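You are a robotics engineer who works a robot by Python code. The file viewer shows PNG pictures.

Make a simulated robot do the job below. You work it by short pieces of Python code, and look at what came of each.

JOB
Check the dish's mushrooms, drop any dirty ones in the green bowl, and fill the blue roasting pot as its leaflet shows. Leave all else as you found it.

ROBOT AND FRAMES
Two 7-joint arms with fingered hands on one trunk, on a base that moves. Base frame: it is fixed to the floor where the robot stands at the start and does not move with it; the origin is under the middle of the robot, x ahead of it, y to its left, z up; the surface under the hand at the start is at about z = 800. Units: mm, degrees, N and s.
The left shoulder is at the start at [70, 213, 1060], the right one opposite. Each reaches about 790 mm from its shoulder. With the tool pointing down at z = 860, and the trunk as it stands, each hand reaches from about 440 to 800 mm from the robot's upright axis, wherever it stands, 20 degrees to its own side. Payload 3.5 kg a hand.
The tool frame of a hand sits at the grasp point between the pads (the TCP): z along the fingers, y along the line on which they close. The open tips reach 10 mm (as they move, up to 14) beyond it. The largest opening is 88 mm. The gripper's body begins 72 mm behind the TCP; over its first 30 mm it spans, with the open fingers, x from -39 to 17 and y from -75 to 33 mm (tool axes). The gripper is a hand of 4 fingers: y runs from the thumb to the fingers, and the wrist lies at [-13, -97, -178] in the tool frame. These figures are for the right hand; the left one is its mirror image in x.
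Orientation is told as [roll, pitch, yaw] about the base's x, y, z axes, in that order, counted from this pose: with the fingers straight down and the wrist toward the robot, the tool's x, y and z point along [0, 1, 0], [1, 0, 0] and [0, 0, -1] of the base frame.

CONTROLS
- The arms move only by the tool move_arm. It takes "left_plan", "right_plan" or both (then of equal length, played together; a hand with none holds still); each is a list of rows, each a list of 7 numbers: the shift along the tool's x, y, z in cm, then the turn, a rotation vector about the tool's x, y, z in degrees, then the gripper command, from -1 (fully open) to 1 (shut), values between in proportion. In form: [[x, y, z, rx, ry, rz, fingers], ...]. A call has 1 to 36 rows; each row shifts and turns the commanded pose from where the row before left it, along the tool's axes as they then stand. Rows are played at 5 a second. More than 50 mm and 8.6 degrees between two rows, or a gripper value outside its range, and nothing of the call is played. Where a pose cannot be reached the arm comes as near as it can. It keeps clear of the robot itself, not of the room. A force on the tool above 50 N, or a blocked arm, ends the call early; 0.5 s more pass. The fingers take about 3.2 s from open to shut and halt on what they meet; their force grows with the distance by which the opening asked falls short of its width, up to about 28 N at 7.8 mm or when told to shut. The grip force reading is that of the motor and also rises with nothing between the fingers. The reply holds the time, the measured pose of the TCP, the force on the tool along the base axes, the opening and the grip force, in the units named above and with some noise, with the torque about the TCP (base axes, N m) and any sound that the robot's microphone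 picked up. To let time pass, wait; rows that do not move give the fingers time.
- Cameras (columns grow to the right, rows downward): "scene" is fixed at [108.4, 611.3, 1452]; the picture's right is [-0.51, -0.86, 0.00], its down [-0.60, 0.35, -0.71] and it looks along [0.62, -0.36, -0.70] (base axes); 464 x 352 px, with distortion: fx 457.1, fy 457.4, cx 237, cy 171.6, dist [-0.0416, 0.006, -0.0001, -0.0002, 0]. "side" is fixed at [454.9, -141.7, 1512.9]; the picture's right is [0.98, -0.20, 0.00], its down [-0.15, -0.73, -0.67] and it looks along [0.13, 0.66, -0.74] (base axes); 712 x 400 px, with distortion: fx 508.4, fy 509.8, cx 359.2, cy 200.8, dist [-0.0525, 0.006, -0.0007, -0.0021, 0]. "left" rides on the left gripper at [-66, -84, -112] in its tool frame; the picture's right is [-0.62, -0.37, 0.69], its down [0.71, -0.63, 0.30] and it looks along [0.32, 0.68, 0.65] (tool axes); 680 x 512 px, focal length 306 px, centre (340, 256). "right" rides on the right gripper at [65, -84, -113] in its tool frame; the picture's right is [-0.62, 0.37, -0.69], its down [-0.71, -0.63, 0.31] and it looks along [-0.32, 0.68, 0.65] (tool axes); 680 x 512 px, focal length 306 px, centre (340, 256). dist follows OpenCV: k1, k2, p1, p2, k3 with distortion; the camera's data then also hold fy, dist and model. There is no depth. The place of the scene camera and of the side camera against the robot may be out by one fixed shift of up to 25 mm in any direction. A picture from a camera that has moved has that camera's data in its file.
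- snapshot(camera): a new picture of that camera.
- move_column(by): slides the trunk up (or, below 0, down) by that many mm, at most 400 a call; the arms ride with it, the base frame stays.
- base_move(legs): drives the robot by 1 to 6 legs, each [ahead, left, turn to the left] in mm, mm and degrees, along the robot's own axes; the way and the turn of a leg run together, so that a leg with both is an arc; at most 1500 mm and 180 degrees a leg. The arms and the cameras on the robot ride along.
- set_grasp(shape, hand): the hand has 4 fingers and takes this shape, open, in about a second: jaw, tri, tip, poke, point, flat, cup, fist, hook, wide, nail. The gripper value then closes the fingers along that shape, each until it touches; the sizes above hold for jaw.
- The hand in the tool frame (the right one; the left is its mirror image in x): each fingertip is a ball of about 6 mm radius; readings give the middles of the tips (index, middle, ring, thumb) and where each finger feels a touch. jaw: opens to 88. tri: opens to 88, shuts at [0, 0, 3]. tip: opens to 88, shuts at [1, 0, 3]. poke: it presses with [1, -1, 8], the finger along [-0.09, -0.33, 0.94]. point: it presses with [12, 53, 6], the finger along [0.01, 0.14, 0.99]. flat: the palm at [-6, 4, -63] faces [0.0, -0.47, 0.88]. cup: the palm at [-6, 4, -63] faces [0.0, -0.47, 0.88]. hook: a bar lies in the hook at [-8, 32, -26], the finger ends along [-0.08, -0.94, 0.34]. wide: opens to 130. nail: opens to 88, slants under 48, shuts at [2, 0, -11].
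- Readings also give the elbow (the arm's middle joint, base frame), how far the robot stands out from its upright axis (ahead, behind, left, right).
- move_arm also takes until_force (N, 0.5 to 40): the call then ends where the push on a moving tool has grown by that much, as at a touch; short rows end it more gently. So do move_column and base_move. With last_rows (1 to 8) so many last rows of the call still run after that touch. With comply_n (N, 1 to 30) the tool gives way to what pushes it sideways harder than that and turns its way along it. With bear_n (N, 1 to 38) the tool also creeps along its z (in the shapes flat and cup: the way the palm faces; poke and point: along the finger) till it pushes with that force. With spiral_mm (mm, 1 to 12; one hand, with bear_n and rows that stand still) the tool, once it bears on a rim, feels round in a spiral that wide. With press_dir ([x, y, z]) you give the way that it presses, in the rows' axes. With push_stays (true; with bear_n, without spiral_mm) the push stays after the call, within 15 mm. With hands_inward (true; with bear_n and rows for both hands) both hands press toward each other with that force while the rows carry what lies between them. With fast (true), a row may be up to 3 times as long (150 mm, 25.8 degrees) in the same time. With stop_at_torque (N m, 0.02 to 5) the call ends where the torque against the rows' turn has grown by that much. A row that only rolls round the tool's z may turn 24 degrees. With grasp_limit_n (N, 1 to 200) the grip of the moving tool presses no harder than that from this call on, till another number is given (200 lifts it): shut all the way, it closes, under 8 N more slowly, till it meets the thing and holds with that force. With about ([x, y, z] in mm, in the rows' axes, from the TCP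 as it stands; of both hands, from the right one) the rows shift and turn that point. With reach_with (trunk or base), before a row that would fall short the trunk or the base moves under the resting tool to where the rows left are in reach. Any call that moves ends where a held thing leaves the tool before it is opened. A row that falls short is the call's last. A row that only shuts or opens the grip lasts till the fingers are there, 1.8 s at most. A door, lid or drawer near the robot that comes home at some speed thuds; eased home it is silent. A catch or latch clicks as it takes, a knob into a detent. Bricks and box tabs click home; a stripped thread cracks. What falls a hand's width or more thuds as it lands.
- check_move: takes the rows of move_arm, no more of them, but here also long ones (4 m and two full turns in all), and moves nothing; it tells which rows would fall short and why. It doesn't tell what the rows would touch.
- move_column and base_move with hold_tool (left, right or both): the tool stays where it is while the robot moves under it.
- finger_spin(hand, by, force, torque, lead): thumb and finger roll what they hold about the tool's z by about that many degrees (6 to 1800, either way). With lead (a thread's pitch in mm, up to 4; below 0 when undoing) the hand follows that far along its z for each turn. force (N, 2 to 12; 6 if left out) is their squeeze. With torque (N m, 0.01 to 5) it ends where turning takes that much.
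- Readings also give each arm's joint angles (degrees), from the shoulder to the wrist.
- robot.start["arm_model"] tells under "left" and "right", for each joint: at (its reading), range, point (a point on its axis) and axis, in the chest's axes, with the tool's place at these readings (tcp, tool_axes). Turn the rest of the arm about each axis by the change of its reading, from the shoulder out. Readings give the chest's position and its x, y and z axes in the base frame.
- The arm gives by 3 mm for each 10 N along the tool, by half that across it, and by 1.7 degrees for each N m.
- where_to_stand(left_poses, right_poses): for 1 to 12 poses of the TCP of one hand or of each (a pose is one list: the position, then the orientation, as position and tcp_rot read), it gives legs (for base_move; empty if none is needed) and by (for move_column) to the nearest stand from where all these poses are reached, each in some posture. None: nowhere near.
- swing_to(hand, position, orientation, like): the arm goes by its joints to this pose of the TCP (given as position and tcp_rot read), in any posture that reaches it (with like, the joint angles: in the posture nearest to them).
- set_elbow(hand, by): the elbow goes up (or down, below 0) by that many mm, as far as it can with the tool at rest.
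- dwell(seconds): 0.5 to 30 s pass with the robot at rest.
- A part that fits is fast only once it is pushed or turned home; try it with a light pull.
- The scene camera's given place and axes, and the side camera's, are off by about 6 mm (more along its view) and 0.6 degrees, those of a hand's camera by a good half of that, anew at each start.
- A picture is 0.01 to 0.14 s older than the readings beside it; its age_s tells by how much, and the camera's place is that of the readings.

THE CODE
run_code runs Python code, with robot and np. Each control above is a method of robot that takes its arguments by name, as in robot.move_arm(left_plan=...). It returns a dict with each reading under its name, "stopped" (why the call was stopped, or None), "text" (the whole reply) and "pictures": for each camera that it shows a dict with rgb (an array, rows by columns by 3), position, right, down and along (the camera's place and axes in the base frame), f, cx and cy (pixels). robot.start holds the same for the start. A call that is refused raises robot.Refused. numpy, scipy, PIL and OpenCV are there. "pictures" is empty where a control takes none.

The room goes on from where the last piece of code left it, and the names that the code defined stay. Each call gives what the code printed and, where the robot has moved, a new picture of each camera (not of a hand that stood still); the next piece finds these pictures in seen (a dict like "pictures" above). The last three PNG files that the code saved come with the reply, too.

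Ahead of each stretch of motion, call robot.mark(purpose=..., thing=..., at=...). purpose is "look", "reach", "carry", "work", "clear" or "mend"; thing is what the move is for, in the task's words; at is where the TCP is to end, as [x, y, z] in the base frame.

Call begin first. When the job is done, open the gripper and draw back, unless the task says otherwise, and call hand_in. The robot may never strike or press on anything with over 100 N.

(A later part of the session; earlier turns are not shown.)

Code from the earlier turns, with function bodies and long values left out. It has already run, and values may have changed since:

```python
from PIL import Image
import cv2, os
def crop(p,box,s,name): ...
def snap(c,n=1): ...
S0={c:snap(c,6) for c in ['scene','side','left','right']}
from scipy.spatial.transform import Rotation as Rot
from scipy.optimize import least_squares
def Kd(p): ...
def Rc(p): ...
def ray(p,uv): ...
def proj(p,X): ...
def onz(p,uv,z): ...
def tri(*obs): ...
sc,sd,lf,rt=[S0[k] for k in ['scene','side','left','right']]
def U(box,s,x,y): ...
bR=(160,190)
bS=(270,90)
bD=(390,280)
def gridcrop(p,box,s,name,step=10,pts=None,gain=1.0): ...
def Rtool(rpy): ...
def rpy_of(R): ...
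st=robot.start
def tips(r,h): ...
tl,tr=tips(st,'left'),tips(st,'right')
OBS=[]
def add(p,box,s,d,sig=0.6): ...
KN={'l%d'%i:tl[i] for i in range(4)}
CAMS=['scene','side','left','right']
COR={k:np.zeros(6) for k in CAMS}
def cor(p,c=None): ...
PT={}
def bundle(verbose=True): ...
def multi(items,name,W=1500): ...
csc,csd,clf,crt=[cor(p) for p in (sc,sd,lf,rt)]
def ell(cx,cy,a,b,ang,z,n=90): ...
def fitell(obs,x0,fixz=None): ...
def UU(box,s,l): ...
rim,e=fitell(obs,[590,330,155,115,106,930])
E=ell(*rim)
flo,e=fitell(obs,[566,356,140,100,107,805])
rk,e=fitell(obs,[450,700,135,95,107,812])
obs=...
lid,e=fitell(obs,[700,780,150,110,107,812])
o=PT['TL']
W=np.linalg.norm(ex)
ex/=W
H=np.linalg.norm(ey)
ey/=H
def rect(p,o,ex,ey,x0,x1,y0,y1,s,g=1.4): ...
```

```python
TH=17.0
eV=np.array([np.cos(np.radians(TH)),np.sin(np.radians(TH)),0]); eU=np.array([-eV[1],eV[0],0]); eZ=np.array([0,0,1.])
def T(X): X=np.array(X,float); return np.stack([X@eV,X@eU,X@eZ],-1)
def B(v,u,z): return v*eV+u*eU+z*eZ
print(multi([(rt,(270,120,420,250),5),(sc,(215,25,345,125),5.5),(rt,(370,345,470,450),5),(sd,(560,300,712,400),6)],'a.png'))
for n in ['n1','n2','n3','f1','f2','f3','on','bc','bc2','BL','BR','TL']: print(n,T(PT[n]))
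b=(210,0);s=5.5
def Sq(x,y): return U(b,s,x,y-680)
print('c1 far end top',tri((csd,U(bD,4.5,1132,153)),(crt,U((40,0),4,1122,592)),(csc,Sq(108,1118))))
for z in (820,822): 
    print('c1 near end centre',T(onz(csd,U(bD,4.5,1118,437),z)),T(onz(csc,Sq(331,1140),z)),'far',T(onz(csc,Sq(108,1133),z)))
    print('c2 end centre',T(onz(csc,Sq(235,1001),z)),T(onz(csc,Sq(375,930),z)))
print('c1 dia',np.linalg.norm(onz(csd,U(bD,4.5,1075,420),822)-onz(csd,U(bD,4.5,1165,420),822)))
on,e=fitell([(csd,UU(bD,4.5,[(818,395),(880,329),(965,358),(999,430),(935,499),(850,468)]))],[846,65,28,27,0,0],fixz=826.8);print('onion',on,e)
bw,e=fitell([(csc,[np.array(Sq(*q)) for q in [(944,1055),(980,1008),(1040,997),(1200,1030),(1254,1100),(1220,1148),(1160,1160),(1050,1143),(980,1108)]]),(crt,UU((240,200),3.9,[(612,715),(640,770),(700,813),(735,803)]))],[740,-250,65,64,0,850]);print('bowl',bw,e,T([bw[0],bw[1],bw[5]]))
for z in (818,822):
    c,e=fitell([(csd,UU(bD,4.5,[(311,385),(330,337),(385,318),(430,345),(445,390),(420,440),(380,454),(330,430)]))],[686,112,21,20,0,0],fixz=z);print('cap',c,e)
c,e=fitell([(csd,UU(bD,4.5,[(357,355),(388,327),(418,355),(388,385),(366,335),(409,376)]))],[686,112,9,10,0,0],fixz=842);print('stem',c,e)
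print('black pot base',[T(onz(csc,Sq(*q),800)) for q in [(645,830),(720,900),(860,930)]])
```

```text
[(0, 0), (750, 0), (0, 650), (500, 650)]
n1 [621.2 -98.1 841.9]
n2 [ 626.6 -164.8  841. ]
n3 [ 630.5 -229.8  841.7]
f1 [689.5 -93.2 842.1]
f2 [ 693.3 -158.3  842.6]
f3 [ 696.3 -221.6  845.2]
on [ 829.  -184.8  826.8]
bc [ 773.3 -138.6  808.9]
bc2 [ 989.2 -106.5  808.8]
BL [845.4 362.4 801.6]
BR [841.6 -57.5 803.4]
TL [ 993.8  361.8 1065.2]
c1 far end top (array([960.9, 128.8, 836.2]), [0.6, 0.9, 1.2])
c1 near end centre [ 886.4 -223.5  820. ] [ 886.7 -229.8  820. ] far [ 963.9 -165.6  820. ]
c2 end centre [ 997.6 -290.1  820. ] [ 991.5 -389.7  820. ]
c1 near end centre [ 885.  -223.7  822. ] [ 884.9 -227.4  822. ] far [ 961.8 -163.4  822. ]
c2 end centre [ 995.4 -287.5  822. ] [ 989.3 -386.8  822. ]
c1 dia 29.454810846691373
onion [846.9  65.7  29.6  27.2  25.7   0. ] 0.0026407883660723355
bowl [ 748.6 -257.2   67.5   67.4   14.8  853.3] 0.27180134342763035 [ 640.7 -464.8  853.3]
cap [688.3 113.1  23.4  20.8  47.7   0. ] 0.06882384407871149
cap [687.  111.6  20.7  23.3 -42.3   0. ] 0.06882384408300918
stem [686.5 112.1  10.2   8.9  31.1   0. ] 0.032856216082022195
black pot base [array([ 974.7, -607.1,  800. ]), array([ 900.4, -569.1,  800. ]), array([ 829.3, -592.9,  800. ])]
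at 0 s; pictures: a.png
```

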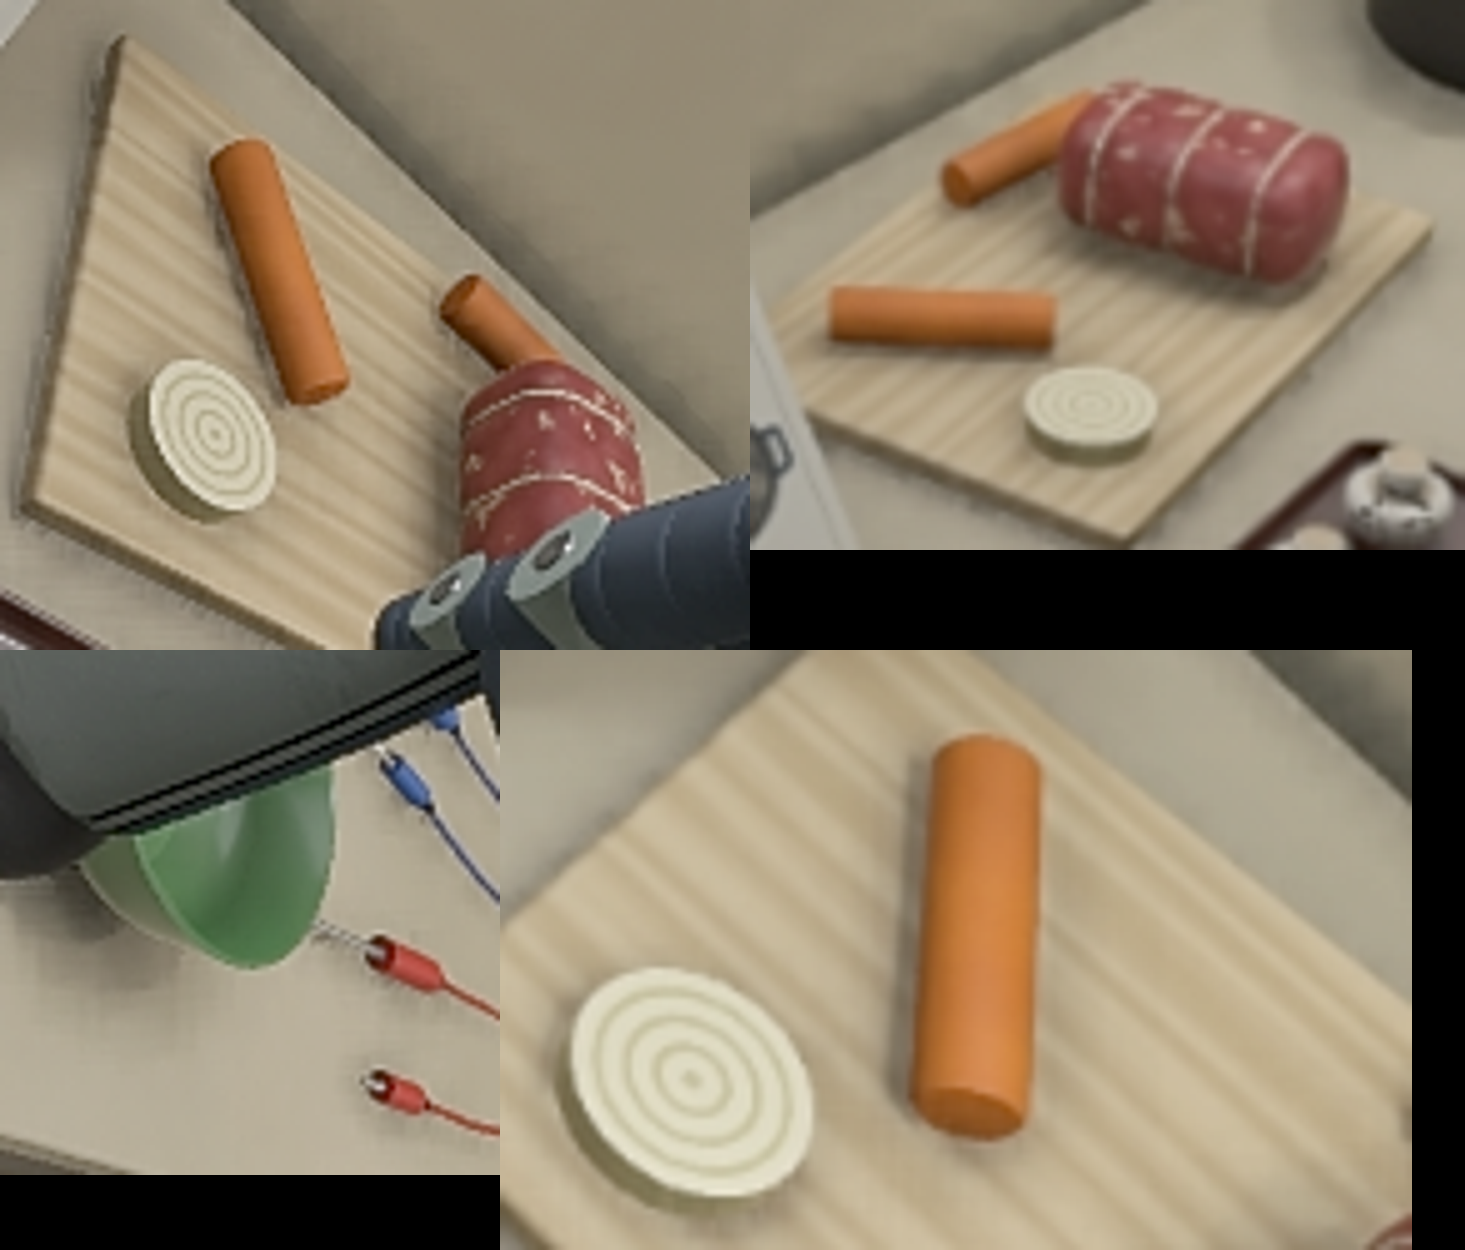

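```python
def intool(p,r,h):
    R=Rtool(r[h+'_tcp_rot']); t=np.array(r[h+'_position']); M=np.diag([-1,1,1.]) if h=='left' else np.eye(3)
    q=dict(p); q['position']=M@R.T@(p['position']-t)
    for k in('right','down','along'): q[k]=M@R.T@p[k]
    return q
a,b_,c_,d_=intool(csd,st,'left'),intool(csc,st,'right'),intool(crt,st,'right'),intool(clf,st,'left'); e_=intool(csd,st,'right')
A=lambda x,y:(a,U((110,100),6,x,y)); Bq=lambda x,y:(b_,U((350,25),8,x-640,y-450)); C=lambda x,y:(c_,U((240,200),3.9,x,y)); D=lambda x,y:(d_,U((260,200),3.9,x,y)); Eq=lambda x,y:(e_,U((320,275),6,x-660,y))
print('th IP',tri(A(106,323),Bq(1123,915),C(229,710),D(523,717)))
print('th MCP',tri(A(112,225),Bq(1143,755),C(515,635),D(240,643)))
print('th base',tri(A(112,100),Bq(1115,545)))
print('ix DIP',tri(A(485,299),Bq(774,727),C(465,147),D(265,150)))
print('ix PIP',tri(A(434,244),Bq(813,654),C(549,116),D(180,118)))
print('ix MCP',tri(A(348,125),Bq(900,510)))
print('md PIP',tri(A(501,182),Bq(820,575)))
def onx(o,x): 
    p,v=ray(*o); return p+v*(x-p[0])/v[0]
print('md DIP',onx(A(531,256),-2),'rg PIP',onx(Eq(1387,287),-36),'rg DIP',onx(Eq(1398,345),-32),'rg MCP',onx(Eq(1285,180),-30))
print('cam box',tri((a,(51,125)),(b_,U((350,25),8,1250-640,572-450))))
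AM=robot.start['arm_model']
def fk(h,q,full=False):
    m=AM[h]; R=np.eye(3); t=np.zeros(3); pts=[];axs=[]
    for i in range(7):
        ax=np.array(m['axis'][i]); ax=ax/np.linalg.norm(ax); p=np.array(m['point'][i])
        pts.append(R@p+t); axs.append(R@ax)
        th=np.radians(q[i]-m['at'][i]); K=np.array([[0,-ax[2],ax[1]],[ax[2],0,-ax[0]],[-ax[1],ax[0],0]])
        Ri=np.eye(3)+np.sin(th)*K+(1-np.cos(th))*K@K
        t=t+R@(p-Ri@p); R=R@Ri
    P=R@np.array(m['tcp'])+t; Rt=R@np.array(m['tool_axes']).T
    return (P,Rt,np.array(pts),np.array(axs)) if full else (P,Rt)
for h in('left','right'):
    P_,R_,pts,axs=fk(h,AM[h]['at'],True); print(h,(pts-P_)@R_)
    print(fk(h,[0,0,0,0,0,0,0],True))
multi([(sd,(0,0,230,180),6.5)],'a.png')
multi([(sd,(0,150,470,400),3.2)],'b.png')
```

```text
th IP (array([  7.6, -44.1, -15.2]), [0.0, 0.4, 0.2, 0.5])
th MCP (array([  2.4, -34.7, -42. ]), [1.4, 0.2, 1.2, 0.3])
th base (array([  8.8, -21.9, -79.8]), [0.6, 0.6])
ix DIP (array([11.4, 44.7, -9.8]), [0.4, 0.1, 0.3, 0.5])
ix PIP (array([ 13.1,  37.4, -30. ]), [0.6, 0.2, 0.2, 0.5])
ix MCP (array([  9.6,  26.6, -64.9]), [0.8, 0.8])
md PIP (array([ -2.6,  54. , -34.5]), [0.3, 0.3])
md DIP [ -2.   55.9 -10.7] rg PIP [-36.   42.4 -47.3] rg DIP [-32.   49.2 -19.4] rg MCP [-30.  26. -73.]
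cam box (array([  68.2,  -92.7, -124. ]), [1.0, 1.0])
left [[-298.5 -214.6  -61.1]
 [-231.1 -214.6  -61.1]
 [-228.4 -188.  -145.5]
 [-193.4 -124.9 -341.2]
 [  -8.8 -152.8 -218.4]
 [  12.6  -97.  -177.8]
 [  12.6  -63.8 -133.9]]
(array([  39.9,  199.8, -788.9]), array([[ 0. ,  0.8, -0.6],
       [ 1. ,  0. ,  0. ],
       [ 0. , -0.6, -0.8]]), array([[  67.6,  143.7,    0.5],
       [  67.6,  211.1,    0.5],
       [  67.8,  211.3,  -88. ],
       [  39.4,  211.7, -294.6],
       [  68.8,  211.9, -516.2],
       [  69. ,  212.1, -588.5],
       [  69.1,  212.2, -643.5]]), array([[ 0., -1., -0.],
       [ 1., -0.,  0.],
       [-0., -0.,  1.],
       [-0.,  1.,  0.],
       [ 1.,  0.,  0.],
       [ 0., -1., -0.],
       [-0., -0.,  1.]]))
right [[-222.  -463.1    4.1]
 [-289.5 -463.1    4.1]
 [-266.5 -416.9  -67.8]
 [-190.8 -297.6 -221.2]
 [ -12.1 -164.5 -203.7]
 [ -12.6  -96.9 -177.8]
 [ -12.6  -63.8 -133.9]]
(array([  39.7, -200.7, -789.4]), array([[-0. ,  0.8, -0.6],
       [ 1. ,  0. ,  0. ],
       [ 0. , -0.6, -0.8]]), array([[  67.6, -147.1,    0.1],
       [  67.6, -214.6,   -0. ],
       [  67.7, -214.5,  -88.5],
       [  39.3, -214.2, -295.1],
       [  68.8, -213.8, -516.7],
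       [  68.9, -213.6, -589. ],
       [  69. , -213.5, -644. ]]), array([[ 0., -1., -0.],
       [-1.,  0., -0.],
       [ 0.,  0., -1.],
       [-0.,  1.,  0.],
       [-1., -0., -0.],
       [-0., -1., -0.],
       [ 0.,  0., -1.]]))
at 0 s; pictures: a.png, b.png
```

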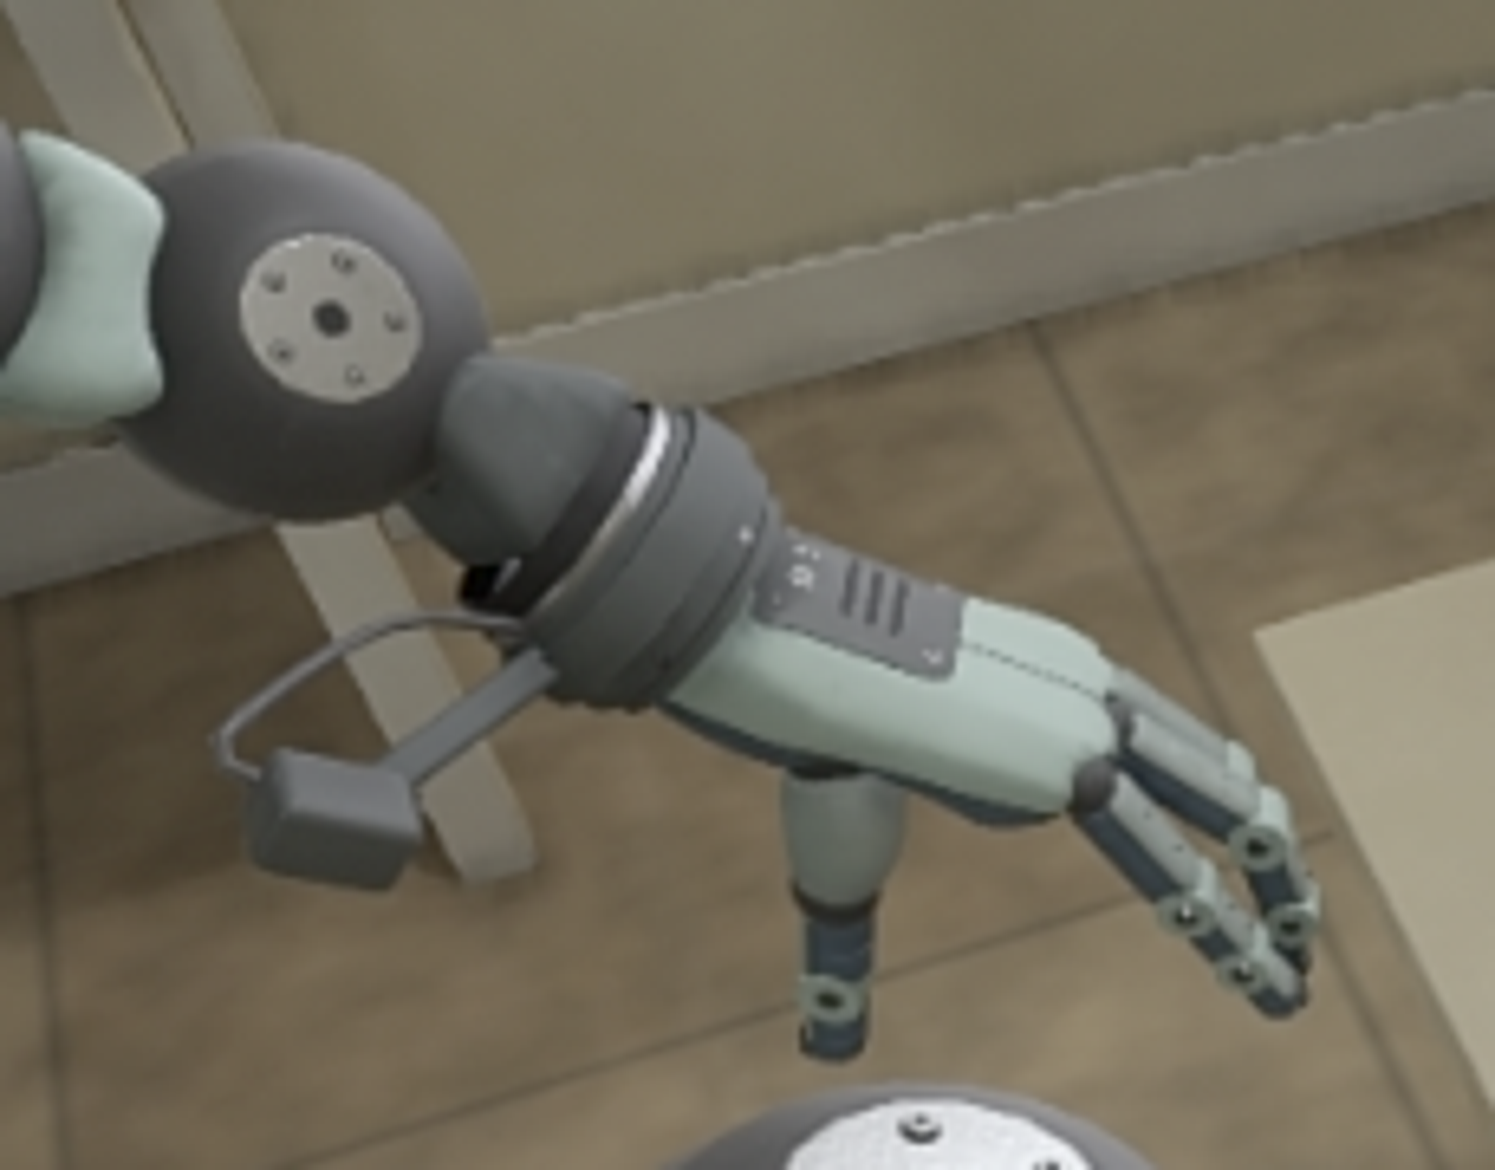

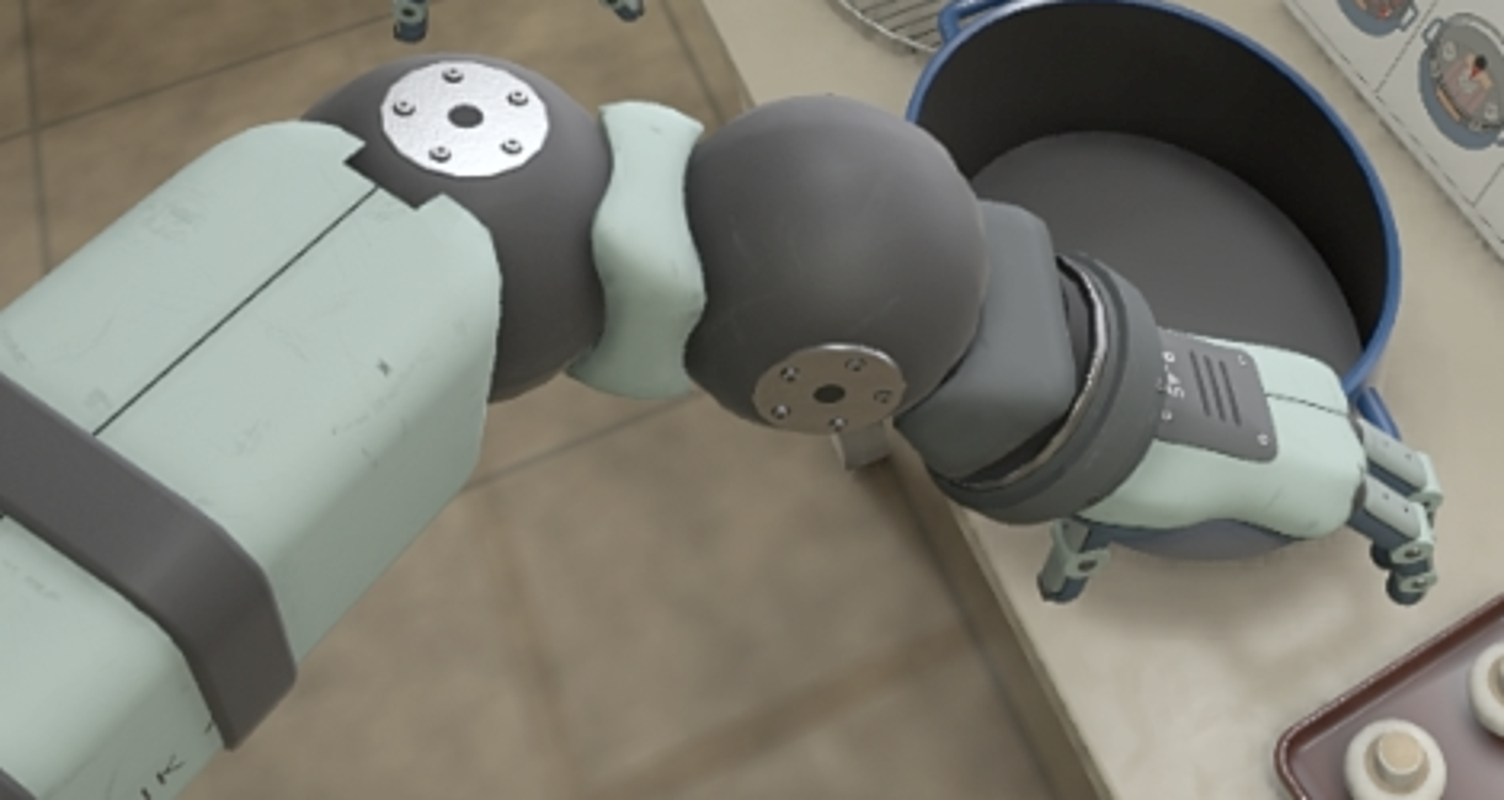

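```python
from scipy.spatial.transform import Slerp
from scipy.ndimage import uniform_filter1d
LAST=dict(robot.start)
GRIP={'left':-1.0,'right':-1.0}; WMAX={'left':88.,'right':88.}
def gw(h,w): return float(np.clip(1-2*w/WMAX[h],-1,1))
def pose(h): return np.array(LAST[h+'_position'],float),Rtool(LAST[h+'_tcp_rot'])
def RT(yaw,pitch=0,roll=0):
    "yaw from the table's depth axis; pitch>0 brings the wrist over the TCP"
    return Rtool([roll,pitch,yaw+TH])
def dense(h,wps,start=None):
    p,R=pose(h) if start is None else start
    out=[(p,R,GRIP[h])]
    for w in wps:
        out.append((np.array(w[0],float) if w[0] is not None else out[-1][0], w[1] if w[1] is not None else out[-1][1], out[-1][2] if (len(w)<3 or w[2] is None) else gw(h,w[2])))
    return out
def plan(paths,step=35,rstep=7,blend=40,ease=True,start=None,gstep=0.2):
    W={h:dense(h,w,None if start is None else start[h]) for h,w in paths.items()}
    n=len(next(iter(W.values())))
    L=[]
    for i in range(n-1):
        st_=step[i] if hasattr(step,'__len__') else step
        L.append(max(1e-3,max(max(np.linalg.norm(w[i+1][0]-w[i][0])/st_,np.degrees(Rot.from_matrix(w[i][1].T@w[i+1][1]).magnitude())/rstep,abs(w[i+1][2]-w[i][2])/gstep) for w in W.values())))
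    s=np.r_[0,np.cumsum(L)]; tot=s[-1]
    N=max(1,int(np.ceil(tot)))
    wts=np.ones(N)
    if ease and tot>1.5:
        N=int(np.ceil(tot+1)); wts=np.ones(N); wts[0]=wts[-1]=0.5
    ss=np.r_[0,np.cumsum(wts)]/wts.sum()*tot
    rows={};poses={}
    for h,w in W.items():
        Ps=np.array([x[0] for x in w]); sl=Slerp(s,Rot.from_matrix(np.array([x[1] for x in w]))); G=[x[2] for x in w]
        ps=[]
        for t in ss:
            hw=min(blend/35.,t,tot-t); tt=np.clip(t+np.linspace(-hw,hw,9),0,tot)
            ps.append((np.array([np.interp(tt,s,Ps[:,k]).mean() for k in range(3)]),sl(tt).mean().as_matrix(),float(np.interp(t,s,G))))
        rows[h]=[[*map(float,a[1].T@(b[0]-a[0])/10),*map(float,Rot.from_matrix(a[1].T@b[1]).as_rotvec(degrees=True)),b[2]] for a,b in zip(ps[:-1],ps[1:])]
        poses[h]=ps
    return rows,poses
def show(r,hs):
    print('stopped:',r['stopped'],'t',r.get('clock'))
    for h in hs:
        rp=np.array(r[h+'_tcp_rot'])-[0,0,TH]
        print(h,'vuz',T(r[h+'_position']),'rpy',rp,'w',r[h+'_width'],'gf',r[h+'_grasp_force'],'F',T(r[h+'_ft_force']),'tq',r[h+'_torque'],'q',r[h+'_joint angles'])
    known=set(robot.start)
    for k in r:
        if k not in known: print(' ',k,':',r[k])
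def upd(r,hs=()):
    LAST.update({k:v for k,v in r.items() if k!='pictures'}); show(r,hs); return r
def play(rows,**kw):
    r=robot.move_arm(**{h+'_plan':v for h,v in rows.items()},**kw)
    for h in rows: GRIP[h]=rows[h][-1][6]
    return upd(r,list(rows))
def go(paths,step=35,rstep=7,blend=40,ease=True,hold=0,**kw):
    rows,_=plan(paths,step,rstep,blend,ease)
    for h in rows: rows[h]+=[[0,0,0,0,0,0,rows[h][-1][6]]]*hold
    return play(rows,**kw)
def chk(paths,**kw):
    rows,_=plan(paths,**kw); r=robot.check_move(**{h+'_plan':v for h,v in rows.items()}); print(len(next(iter(rows.values()))),r['text']); return r
def grip(d,n=1,**kw): return play({h:[[0,0,0,0,0,0,gw(h,w)]]*n for h,w in d.items()},**kw)
def mark(purpose,thing,at): robot.mark(purpose=purpose,thing=thing,at=[round(float(x),1) for x in at])
BOWL=np.array([748.6,-257.2,853.])
n2=PT['n2'].copy(); f3=PT['f3'].copy()
chk({'right':[(n2+[0,0,60],RT(0),40),(n2+[0,0,-4],None),(n2+[0,0,80],None),(BOWL+[0,0,70],RT(-20)),(BOWL+[0,0,10],None)]},step=60)
chk({'right':[(f3+[0,0,60],RT(0),40),(f3+[0,0,-6],None),(f3+[0,0,80],None),(BOWL+[0,0,70],RT(-20)),(BOWL+[0,0,10],None)]},step=60)
print('legs',T(onz(csc,(460,235),0)),T(onz(clf,(482,440),0)),T(onz(csd,(270,295),0)))
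def P6(X,R): return [*map(float,X),*map(float,rpy_of(R))]
print(robot.where_to_stand(left_poses=[P6(B(686,644,884),RT(-90)),P6(B(646,300,890),RT(-90)),P6(B(686,644,1020),RT(-90)),P6(B(646,300,1020),RT(-90))],right_poses=[P6(B(686,394,884),RT(90)),P6(B(646,50,890),RT(90)),P6(B(686,394,1020),RT(90)),P6(B(646,50,1020),RT(90))]))
```

```text
15 every row is in reach
right fingertips at the last pose, as now bent (base frame): [[797.0, -256.0, 860.0], [797.0, -270.0, 859.0], [797.0, -284.0, 862.0], [698.0, -255.0, 861.0]]
15 every row is in reach
right fingertips at the last pose, as now bent (base frame): [[797.0, -255.0, 860.0], [798.0, -270.0, 859.0], [797.0, -284.0, 862.0], [698.0, -255.0, 861.0]]
legs [ 397.5 -902.1    0. ] [559.5 688.8   0. ] [573.  668.8  -0. ]
{'stopped': None, 'text': 'legs: [[225.0, 300.0, 0.0], [0.0, 0.0, 15.0]]\nby: 0.0', 'legs': [[225.0, 300.0, 0.0], [0.0, 0.0, 15.0]], 'by': 0.0, 'pictures': {}}
at 0 s; pictures: scene, side
```

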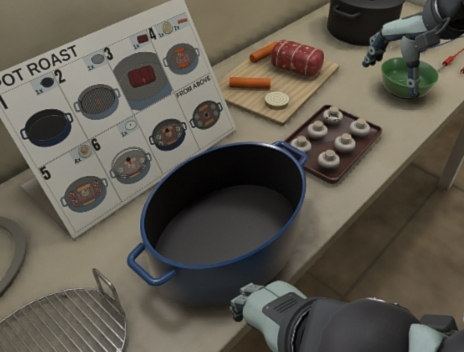

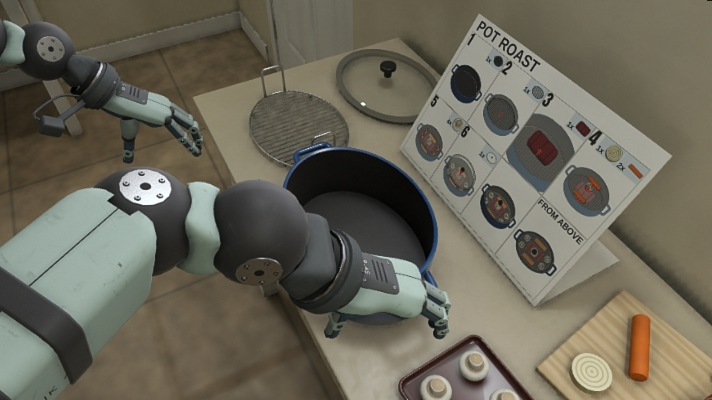

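```python
mark('reach','dirty mushroom',[f3[0],f3[1],838])
r=go({'right':[([f3[0],f3[1],925],RT(0),46),([f3[0],f3[1],890],None,42)]},step=40)
S1={c:dict(snap(c,4),cam=c) for c in ['scene','side','right']}; st1=dict(LAST)
print(r['text']); print(np.array(r['right_position'])-[f3[0],f3[1],890])
p=S1['right']
multi([(p,(0,100,460,512),3.2,np.r_[proj(cor(p),[PT[n] for n in['n1','n2','n3','f1','f2','f3','on']]),proj(cor(p),tips(r,'right'))],1.1)],'a.png')
```

```text
stopped: None t 3.1
right vuz [ 697.  -222.9  890.2] rpy [ 0.  -0.1  0.2] w 41.9 gf 0.1 F [-0.7  0.2  0.2] tq [-0.03, -0.03, -0.03] q [98.4, -15.6, 4.7, 13.8, 1.7, -47.0, -3.6]
  right joints allow a turn about the tool's z of : [10.0, 0.0]
clock: 3.1
left_position: [287.4, 446.3, 997.6]
left_tcp_rot: [-0.1, 0.1, 0.1]
left_ft_force: [-0.8, 0.0, 0.7]
left_torque: [-0.01, 0.03, 0.01]
left_width: 87.9
left_grasp_force: 0.1
left_shape: jaw
left_fingertips: [[-4.4, 49.1, 2.3], [8.8, 50.5, 3.1], [23.0, 49.8, 0.1], [0.4, -49.4, 1.6]]
left_joint angles: [163.0, 1.5, -87.2, 129.5, -62.8, -24.6, -46.2]
left_elbow: [157.8, 250.6, 1338.7]
right_position: [731.7, -9.4, 890.2]
right_tcp_rot: [0.0, -0.1, 17.2]
right_ft_force: [-0.7, 0.0, 0.2]
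right_torque: [-0.03, -0.03, -0.03]
right_width: 41.9
right_grasp_force: 0.1
right_shape: jaw
right_fingertips: [[4.1, 27.1, 4.1], [-9.0, 26.8, 2.4], [-23.3, 28.4, 0.3], [-0.3, -27.6, 2.3]]
right_joint angles: [98.4, -15.6, 4.7, 13.8, 1.7, -47.0, -3.6]
right_elbow: [356.5, -129.2, 1067.7]
right joints allow a turn about the tool's z of: [10.0, 0.0]
trunk travel left (down, up): [-623.0, 217.0]
robot x, y, heading: [-2.6, 2.5, 0.1]
stands out: [789.0, 265.0, 509.0, 277.0]
chest position: [3.2, 2.0, 1056.5]
chest axes: [[1.0, 0.0, -0.003], [0.0, 1.0, -0.0013], [0.003, 0.0013, 1.0]]
[ 1.  -1.1  0.2]
at 3 s; pictures: scene, right, side, a.png
```

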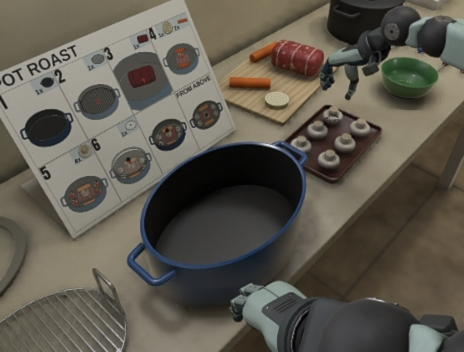

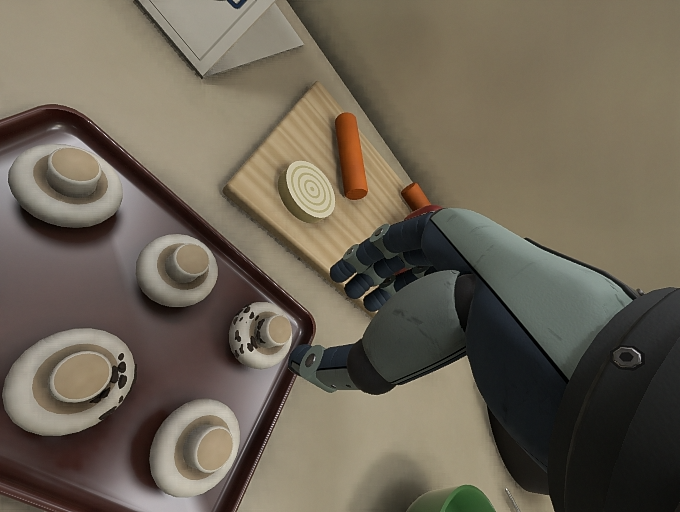

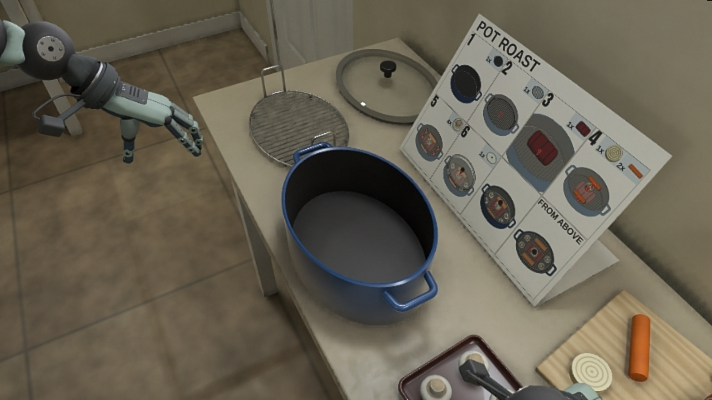

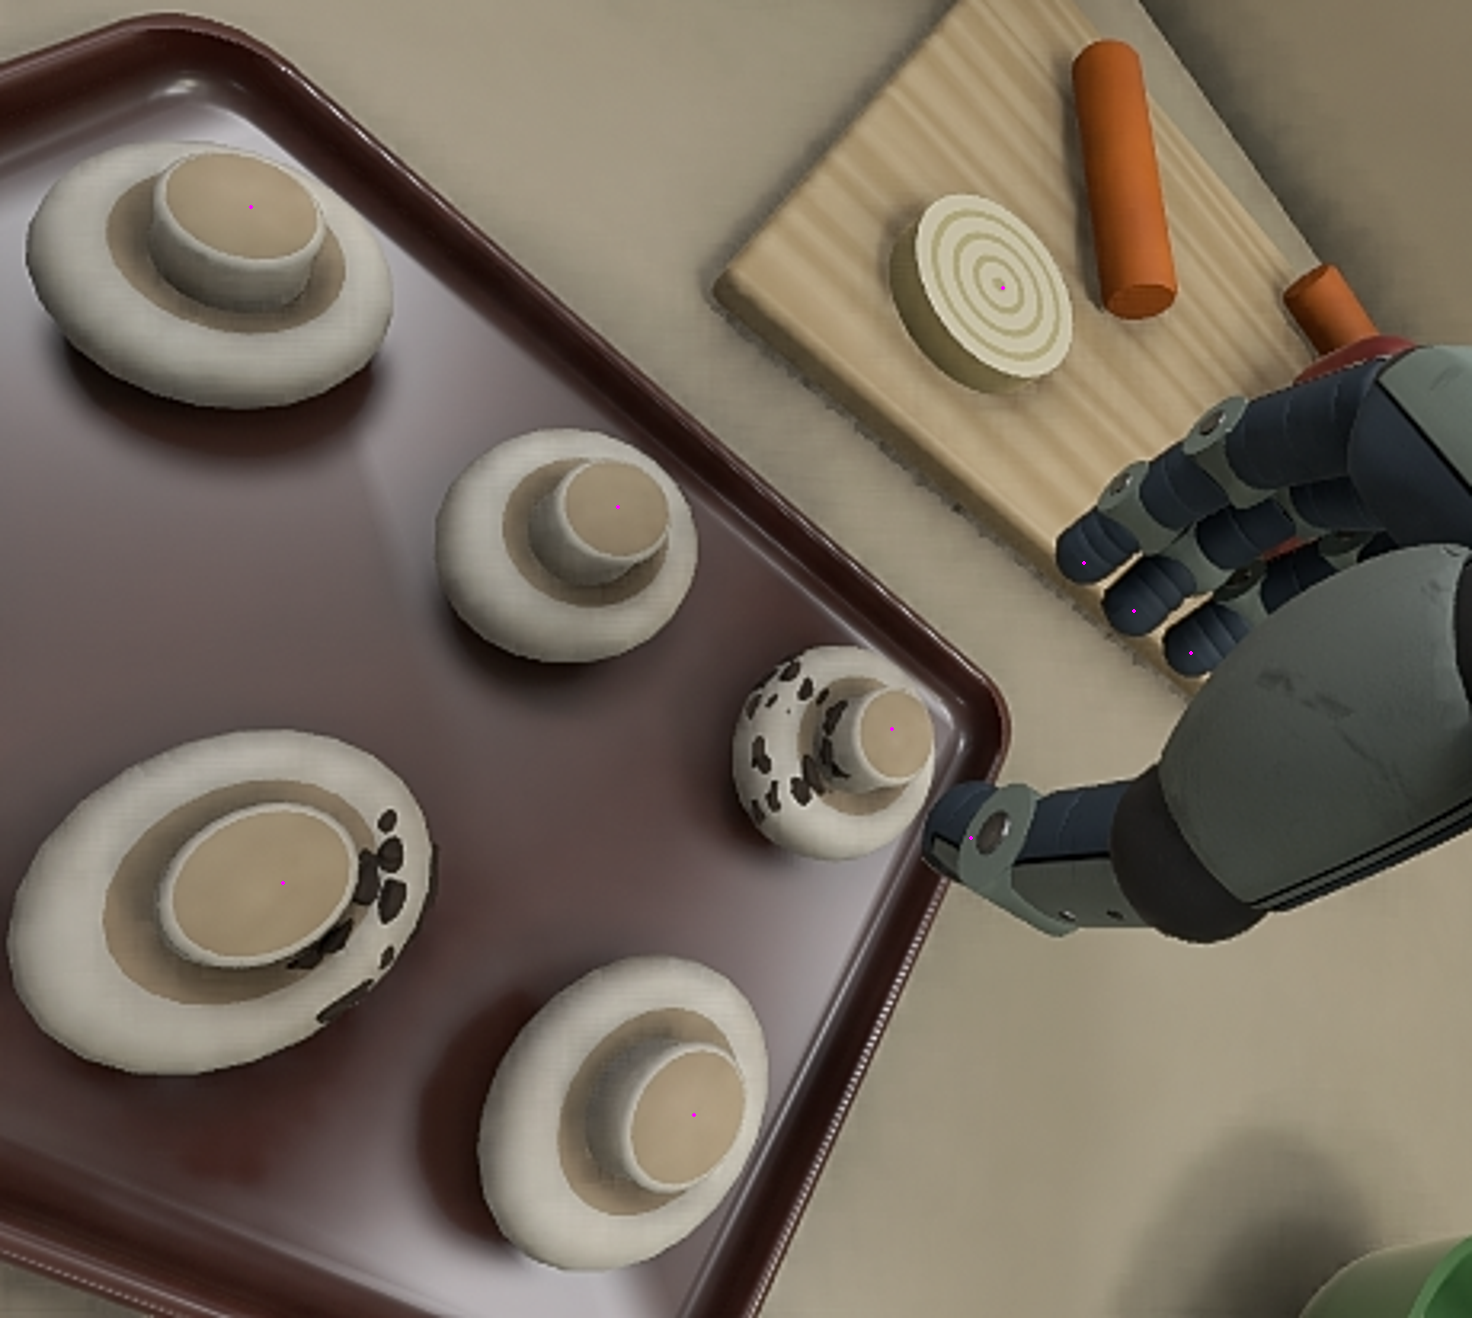

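```python
p=S1['right']
add(p,(0,100),3.2,dict(f1=(242,206),f2=(616,509),f3=(895,733),n2=(263,885),n3=(688,1117),on=(998,284),bc=(724,277)),0.8)
OBS.append((p,'BR',(203,77),1)); OBS.append((p,'bc2',(318,82),1))
t1=tips(st1,'right'); KN.update({'ra%d'%i:t1[i] for i in range(4)})
add(p,(0,100),3.2,{'ra0':(1085,555),'ra1':(1131,607),'ra2':(1192,648)},1.5)
bundle(False)
for n in ['n1','n2','n3','f1','f2','f3','on','bc','bc2','BL','BR']: print(n,PT[n],T(PT[n]))
cp=cor(p)
# height of the cap's upper face: centre of the brown ring under the stem
for n,q in dict(f1=(228,249),n3=(652,1111),n2=(244,891),f2=(586,532)).items():
    zs=np.arange(810,840,.5); e=[np.linalg.norm(proj(cp,[*PT[n][:2],z])[0]-U((0,100),3.2,*q)) for z in zs]; print(n,zs[np.argmin(e)],min(e))
multi([(S1['scene'],(290,0,464,140),7,proj(cor(S1['scene']),t1))],'a.png')
```

```text
scene [  6.7 -21.6  19.9] [np.float64(0.05), np.float64(-0.04), np.float64(0.2)]
side [12.9 10.4 -4.7] [np.float64(0.09), np.float64(0.03), np.float64(0.11)]
left [-3.7  1.4  1.6] [np.float64(-0.22), np.float64(-0.27), np.float64(0.11)]
right [ 0.8 -0.5 -6.1] [np.float64(0.05), np.float64(0.17), np.float64(-0.34)]
rms 0.5533086854702569
bad scene BR [-0.5 -2.1]
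n1 [621.4  87.9 842.8] [620.  -97.7 842.8]
n2 [645.   26.4 843.2] [ 624.5 -163.3  843.2]
n3 [668.6 -35.1 842.5] [ 629.1 -229.1  842.5]
f1 [685.  112.3 842.9] [687.9 -92.9 842.9]
f2 [708.   51.  843.2] [ 692.  -158.3  843.2]
f3 [731.4 -10.  843.4] [ 696.5 -223.5  843.4]
on [844.1  66.1 827.9] [ 826.5 -183.6  827.9]
bc [777.1  94.1 810.4] [ 770.7 -137.2  810.4]
bc2 [973.  186.6 810.9] [ 985.  -106.   810.9]
BL [700.5 592.3 802.9] [843.1 361.6 802.9]
BR [819.2 190.7 804.4] [839.2 -57.1 804.4]
f1 829.5 1.1523293478998606
n3 829.5 0.8326124706834105
n2 824.5 0.3479824590154401
f2 829.5 0.19394697948183645
at 3 s; pictures: a.png
```

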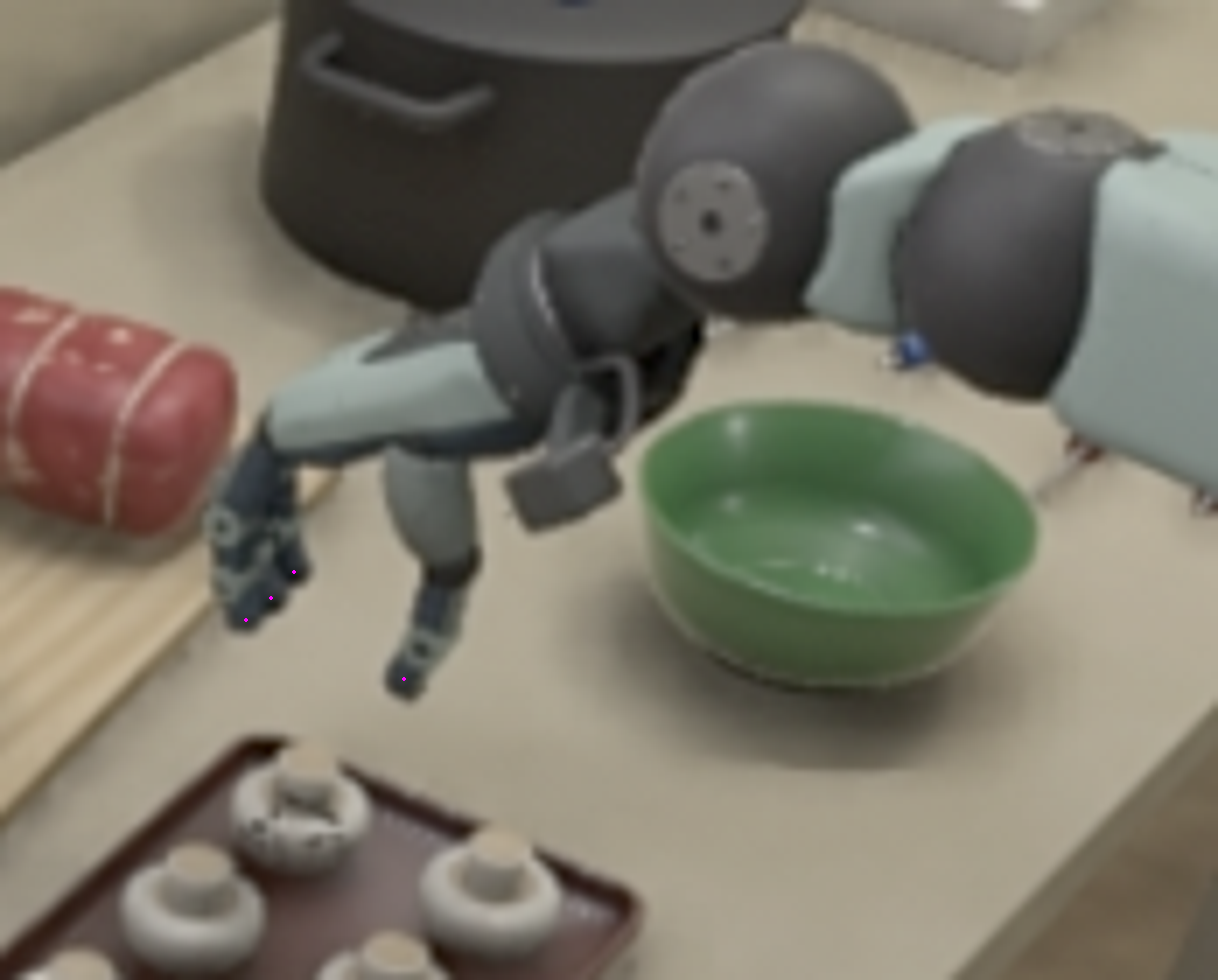

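```python
f3=PT['f3'].copy(); R=RT(0)
G=np.array([f3[0],f3[1],839.5])+2*R[:,0]
r=go({'right':[(G+[0,0,12],R,38)]},step=25)
r=go({'right':[(G,R,38)]},step=6,until_force=3)
r=grip({'right':0},grasp_limit_n=6)
print(r['right_fingertips'])
```

```text
stopped: None t 4.5
right vuz [ 695.3 -220.8  850.6] rpy [ 0.  -0.1 -0.2] w 38.0 gf 0.1 F [0.1 0.3 0.3] tq [0.03, 0.0, 0.03] q [95.8, -15.9, 4.2, 16.3, 2.4, -41.9, -3.6]
  right joints allow a turn about the tool's z of : [10.0, 0.0]
stopped: None t 5.5
right vuz [ 696.1 -219.9  847.8] rpy [ 0.  -0.1 -0.2] w 38.0 gf 0.0 F [0.1 0.2 0.6] tq [0.04, -0.03, 0.0] q [93.3, -16.0, 1.2, 12.6, -0.3, -43.3, -0.5]
  right hand out of reach, approached as far as the arm can : row 2 (row 2: the arm is stretched; short by 7.0 mm and 0.0 degrees)
  right joints allow a turn about the tool's z of : [10.0, 0.0]
stopped: None t 7.4
right vuz [ 696.4 -220.7  848.5] rpy [ 0.  -0.2 -0.2] w 6.9 gf 6.0 F [-0.2 -0.2  2.9] tq [-0.01, -0.11, 0.02] q [93.4, -16.0, 1.2, 12.6, -0.3, -43.3, -0.5]
  left_mean force : [0.07, 0.05, 0.12]
  right_mean force : [0.08, 0.21, 0.73]
  right_touch : [[1.6, 5.0, 8.9], [-7.5, 7.9, 8.2], None, [-3.8, -9.3, 7.8]]
  right joints allow a turn about the tool's z of : [10.0, 0.0]
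[[5.2, 3.0, 3.0], [-8.6, 10.7, 2.7], [-23.4, 1.7, 0.9], [1.9, -8.1, 0.8]]
at 7 s; pictures: scene, right, side
```

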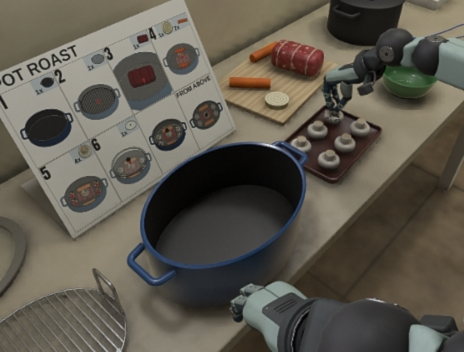

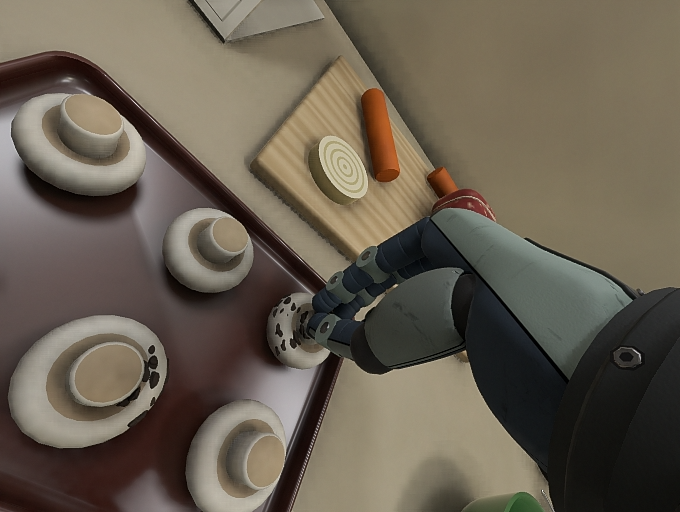

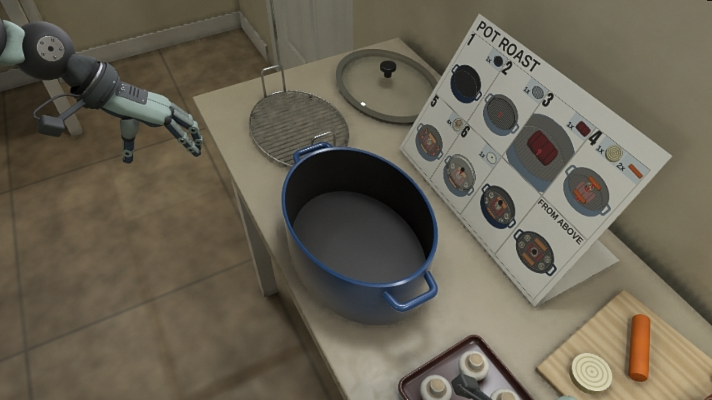

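```python
def short(r): return r['stopped'] is not None or any('out of reach' in k for k in r)
mark('mend','dirty mushroom',G)
r=grip({'right':38})
r=upd(robot.move_column(by=float(G[2]-r['right_position'][2])),['right'])
p=dict(snap('right',2),cam='right')
multi([(p,(140,190,400,410),5,np.r_[proj(cor(p),[PT[n] for n in['f2','f3']]),proj(cor(p),tips(r,'right'))],1.1)],'a.png')
print(r['chest position'])
```

```text
stopped: None t 8.6
right vuz [ 696.9 -221.1  847.9] rpy [ 0.   0.  -0.2] w 38.0 gf 0.1 F [ 0.1 -0.7 -0.4] tq [-0.04, -0.01, 0.01] q [93.3, -16.0, 1.2, 12.7, -0.3, -43.3, -0.5]
  left_mean force : [-0.32, -0.14, -0.23]
  right_mean force : [0.16, 0.25, 0.7]
  right joints allow a turn about the tool's z of : [10.0, 0.0]
stopped: None t 9.5
right vuz [ 695.5 -221.6  840.5] rpy [ 0.  -0.1 -0.2] w 38.0 gf 0.1 F [-0.2 -0.4  0. ] tq [-0.01, 0.02, 0.01] q [93.3, -16.0, 1.3, 12.6, -0.2, -43.4, -0.7]
[3.3, 1.4, 1052.3]
at 9 s; pictures: scene, right, left, side, a.png
```

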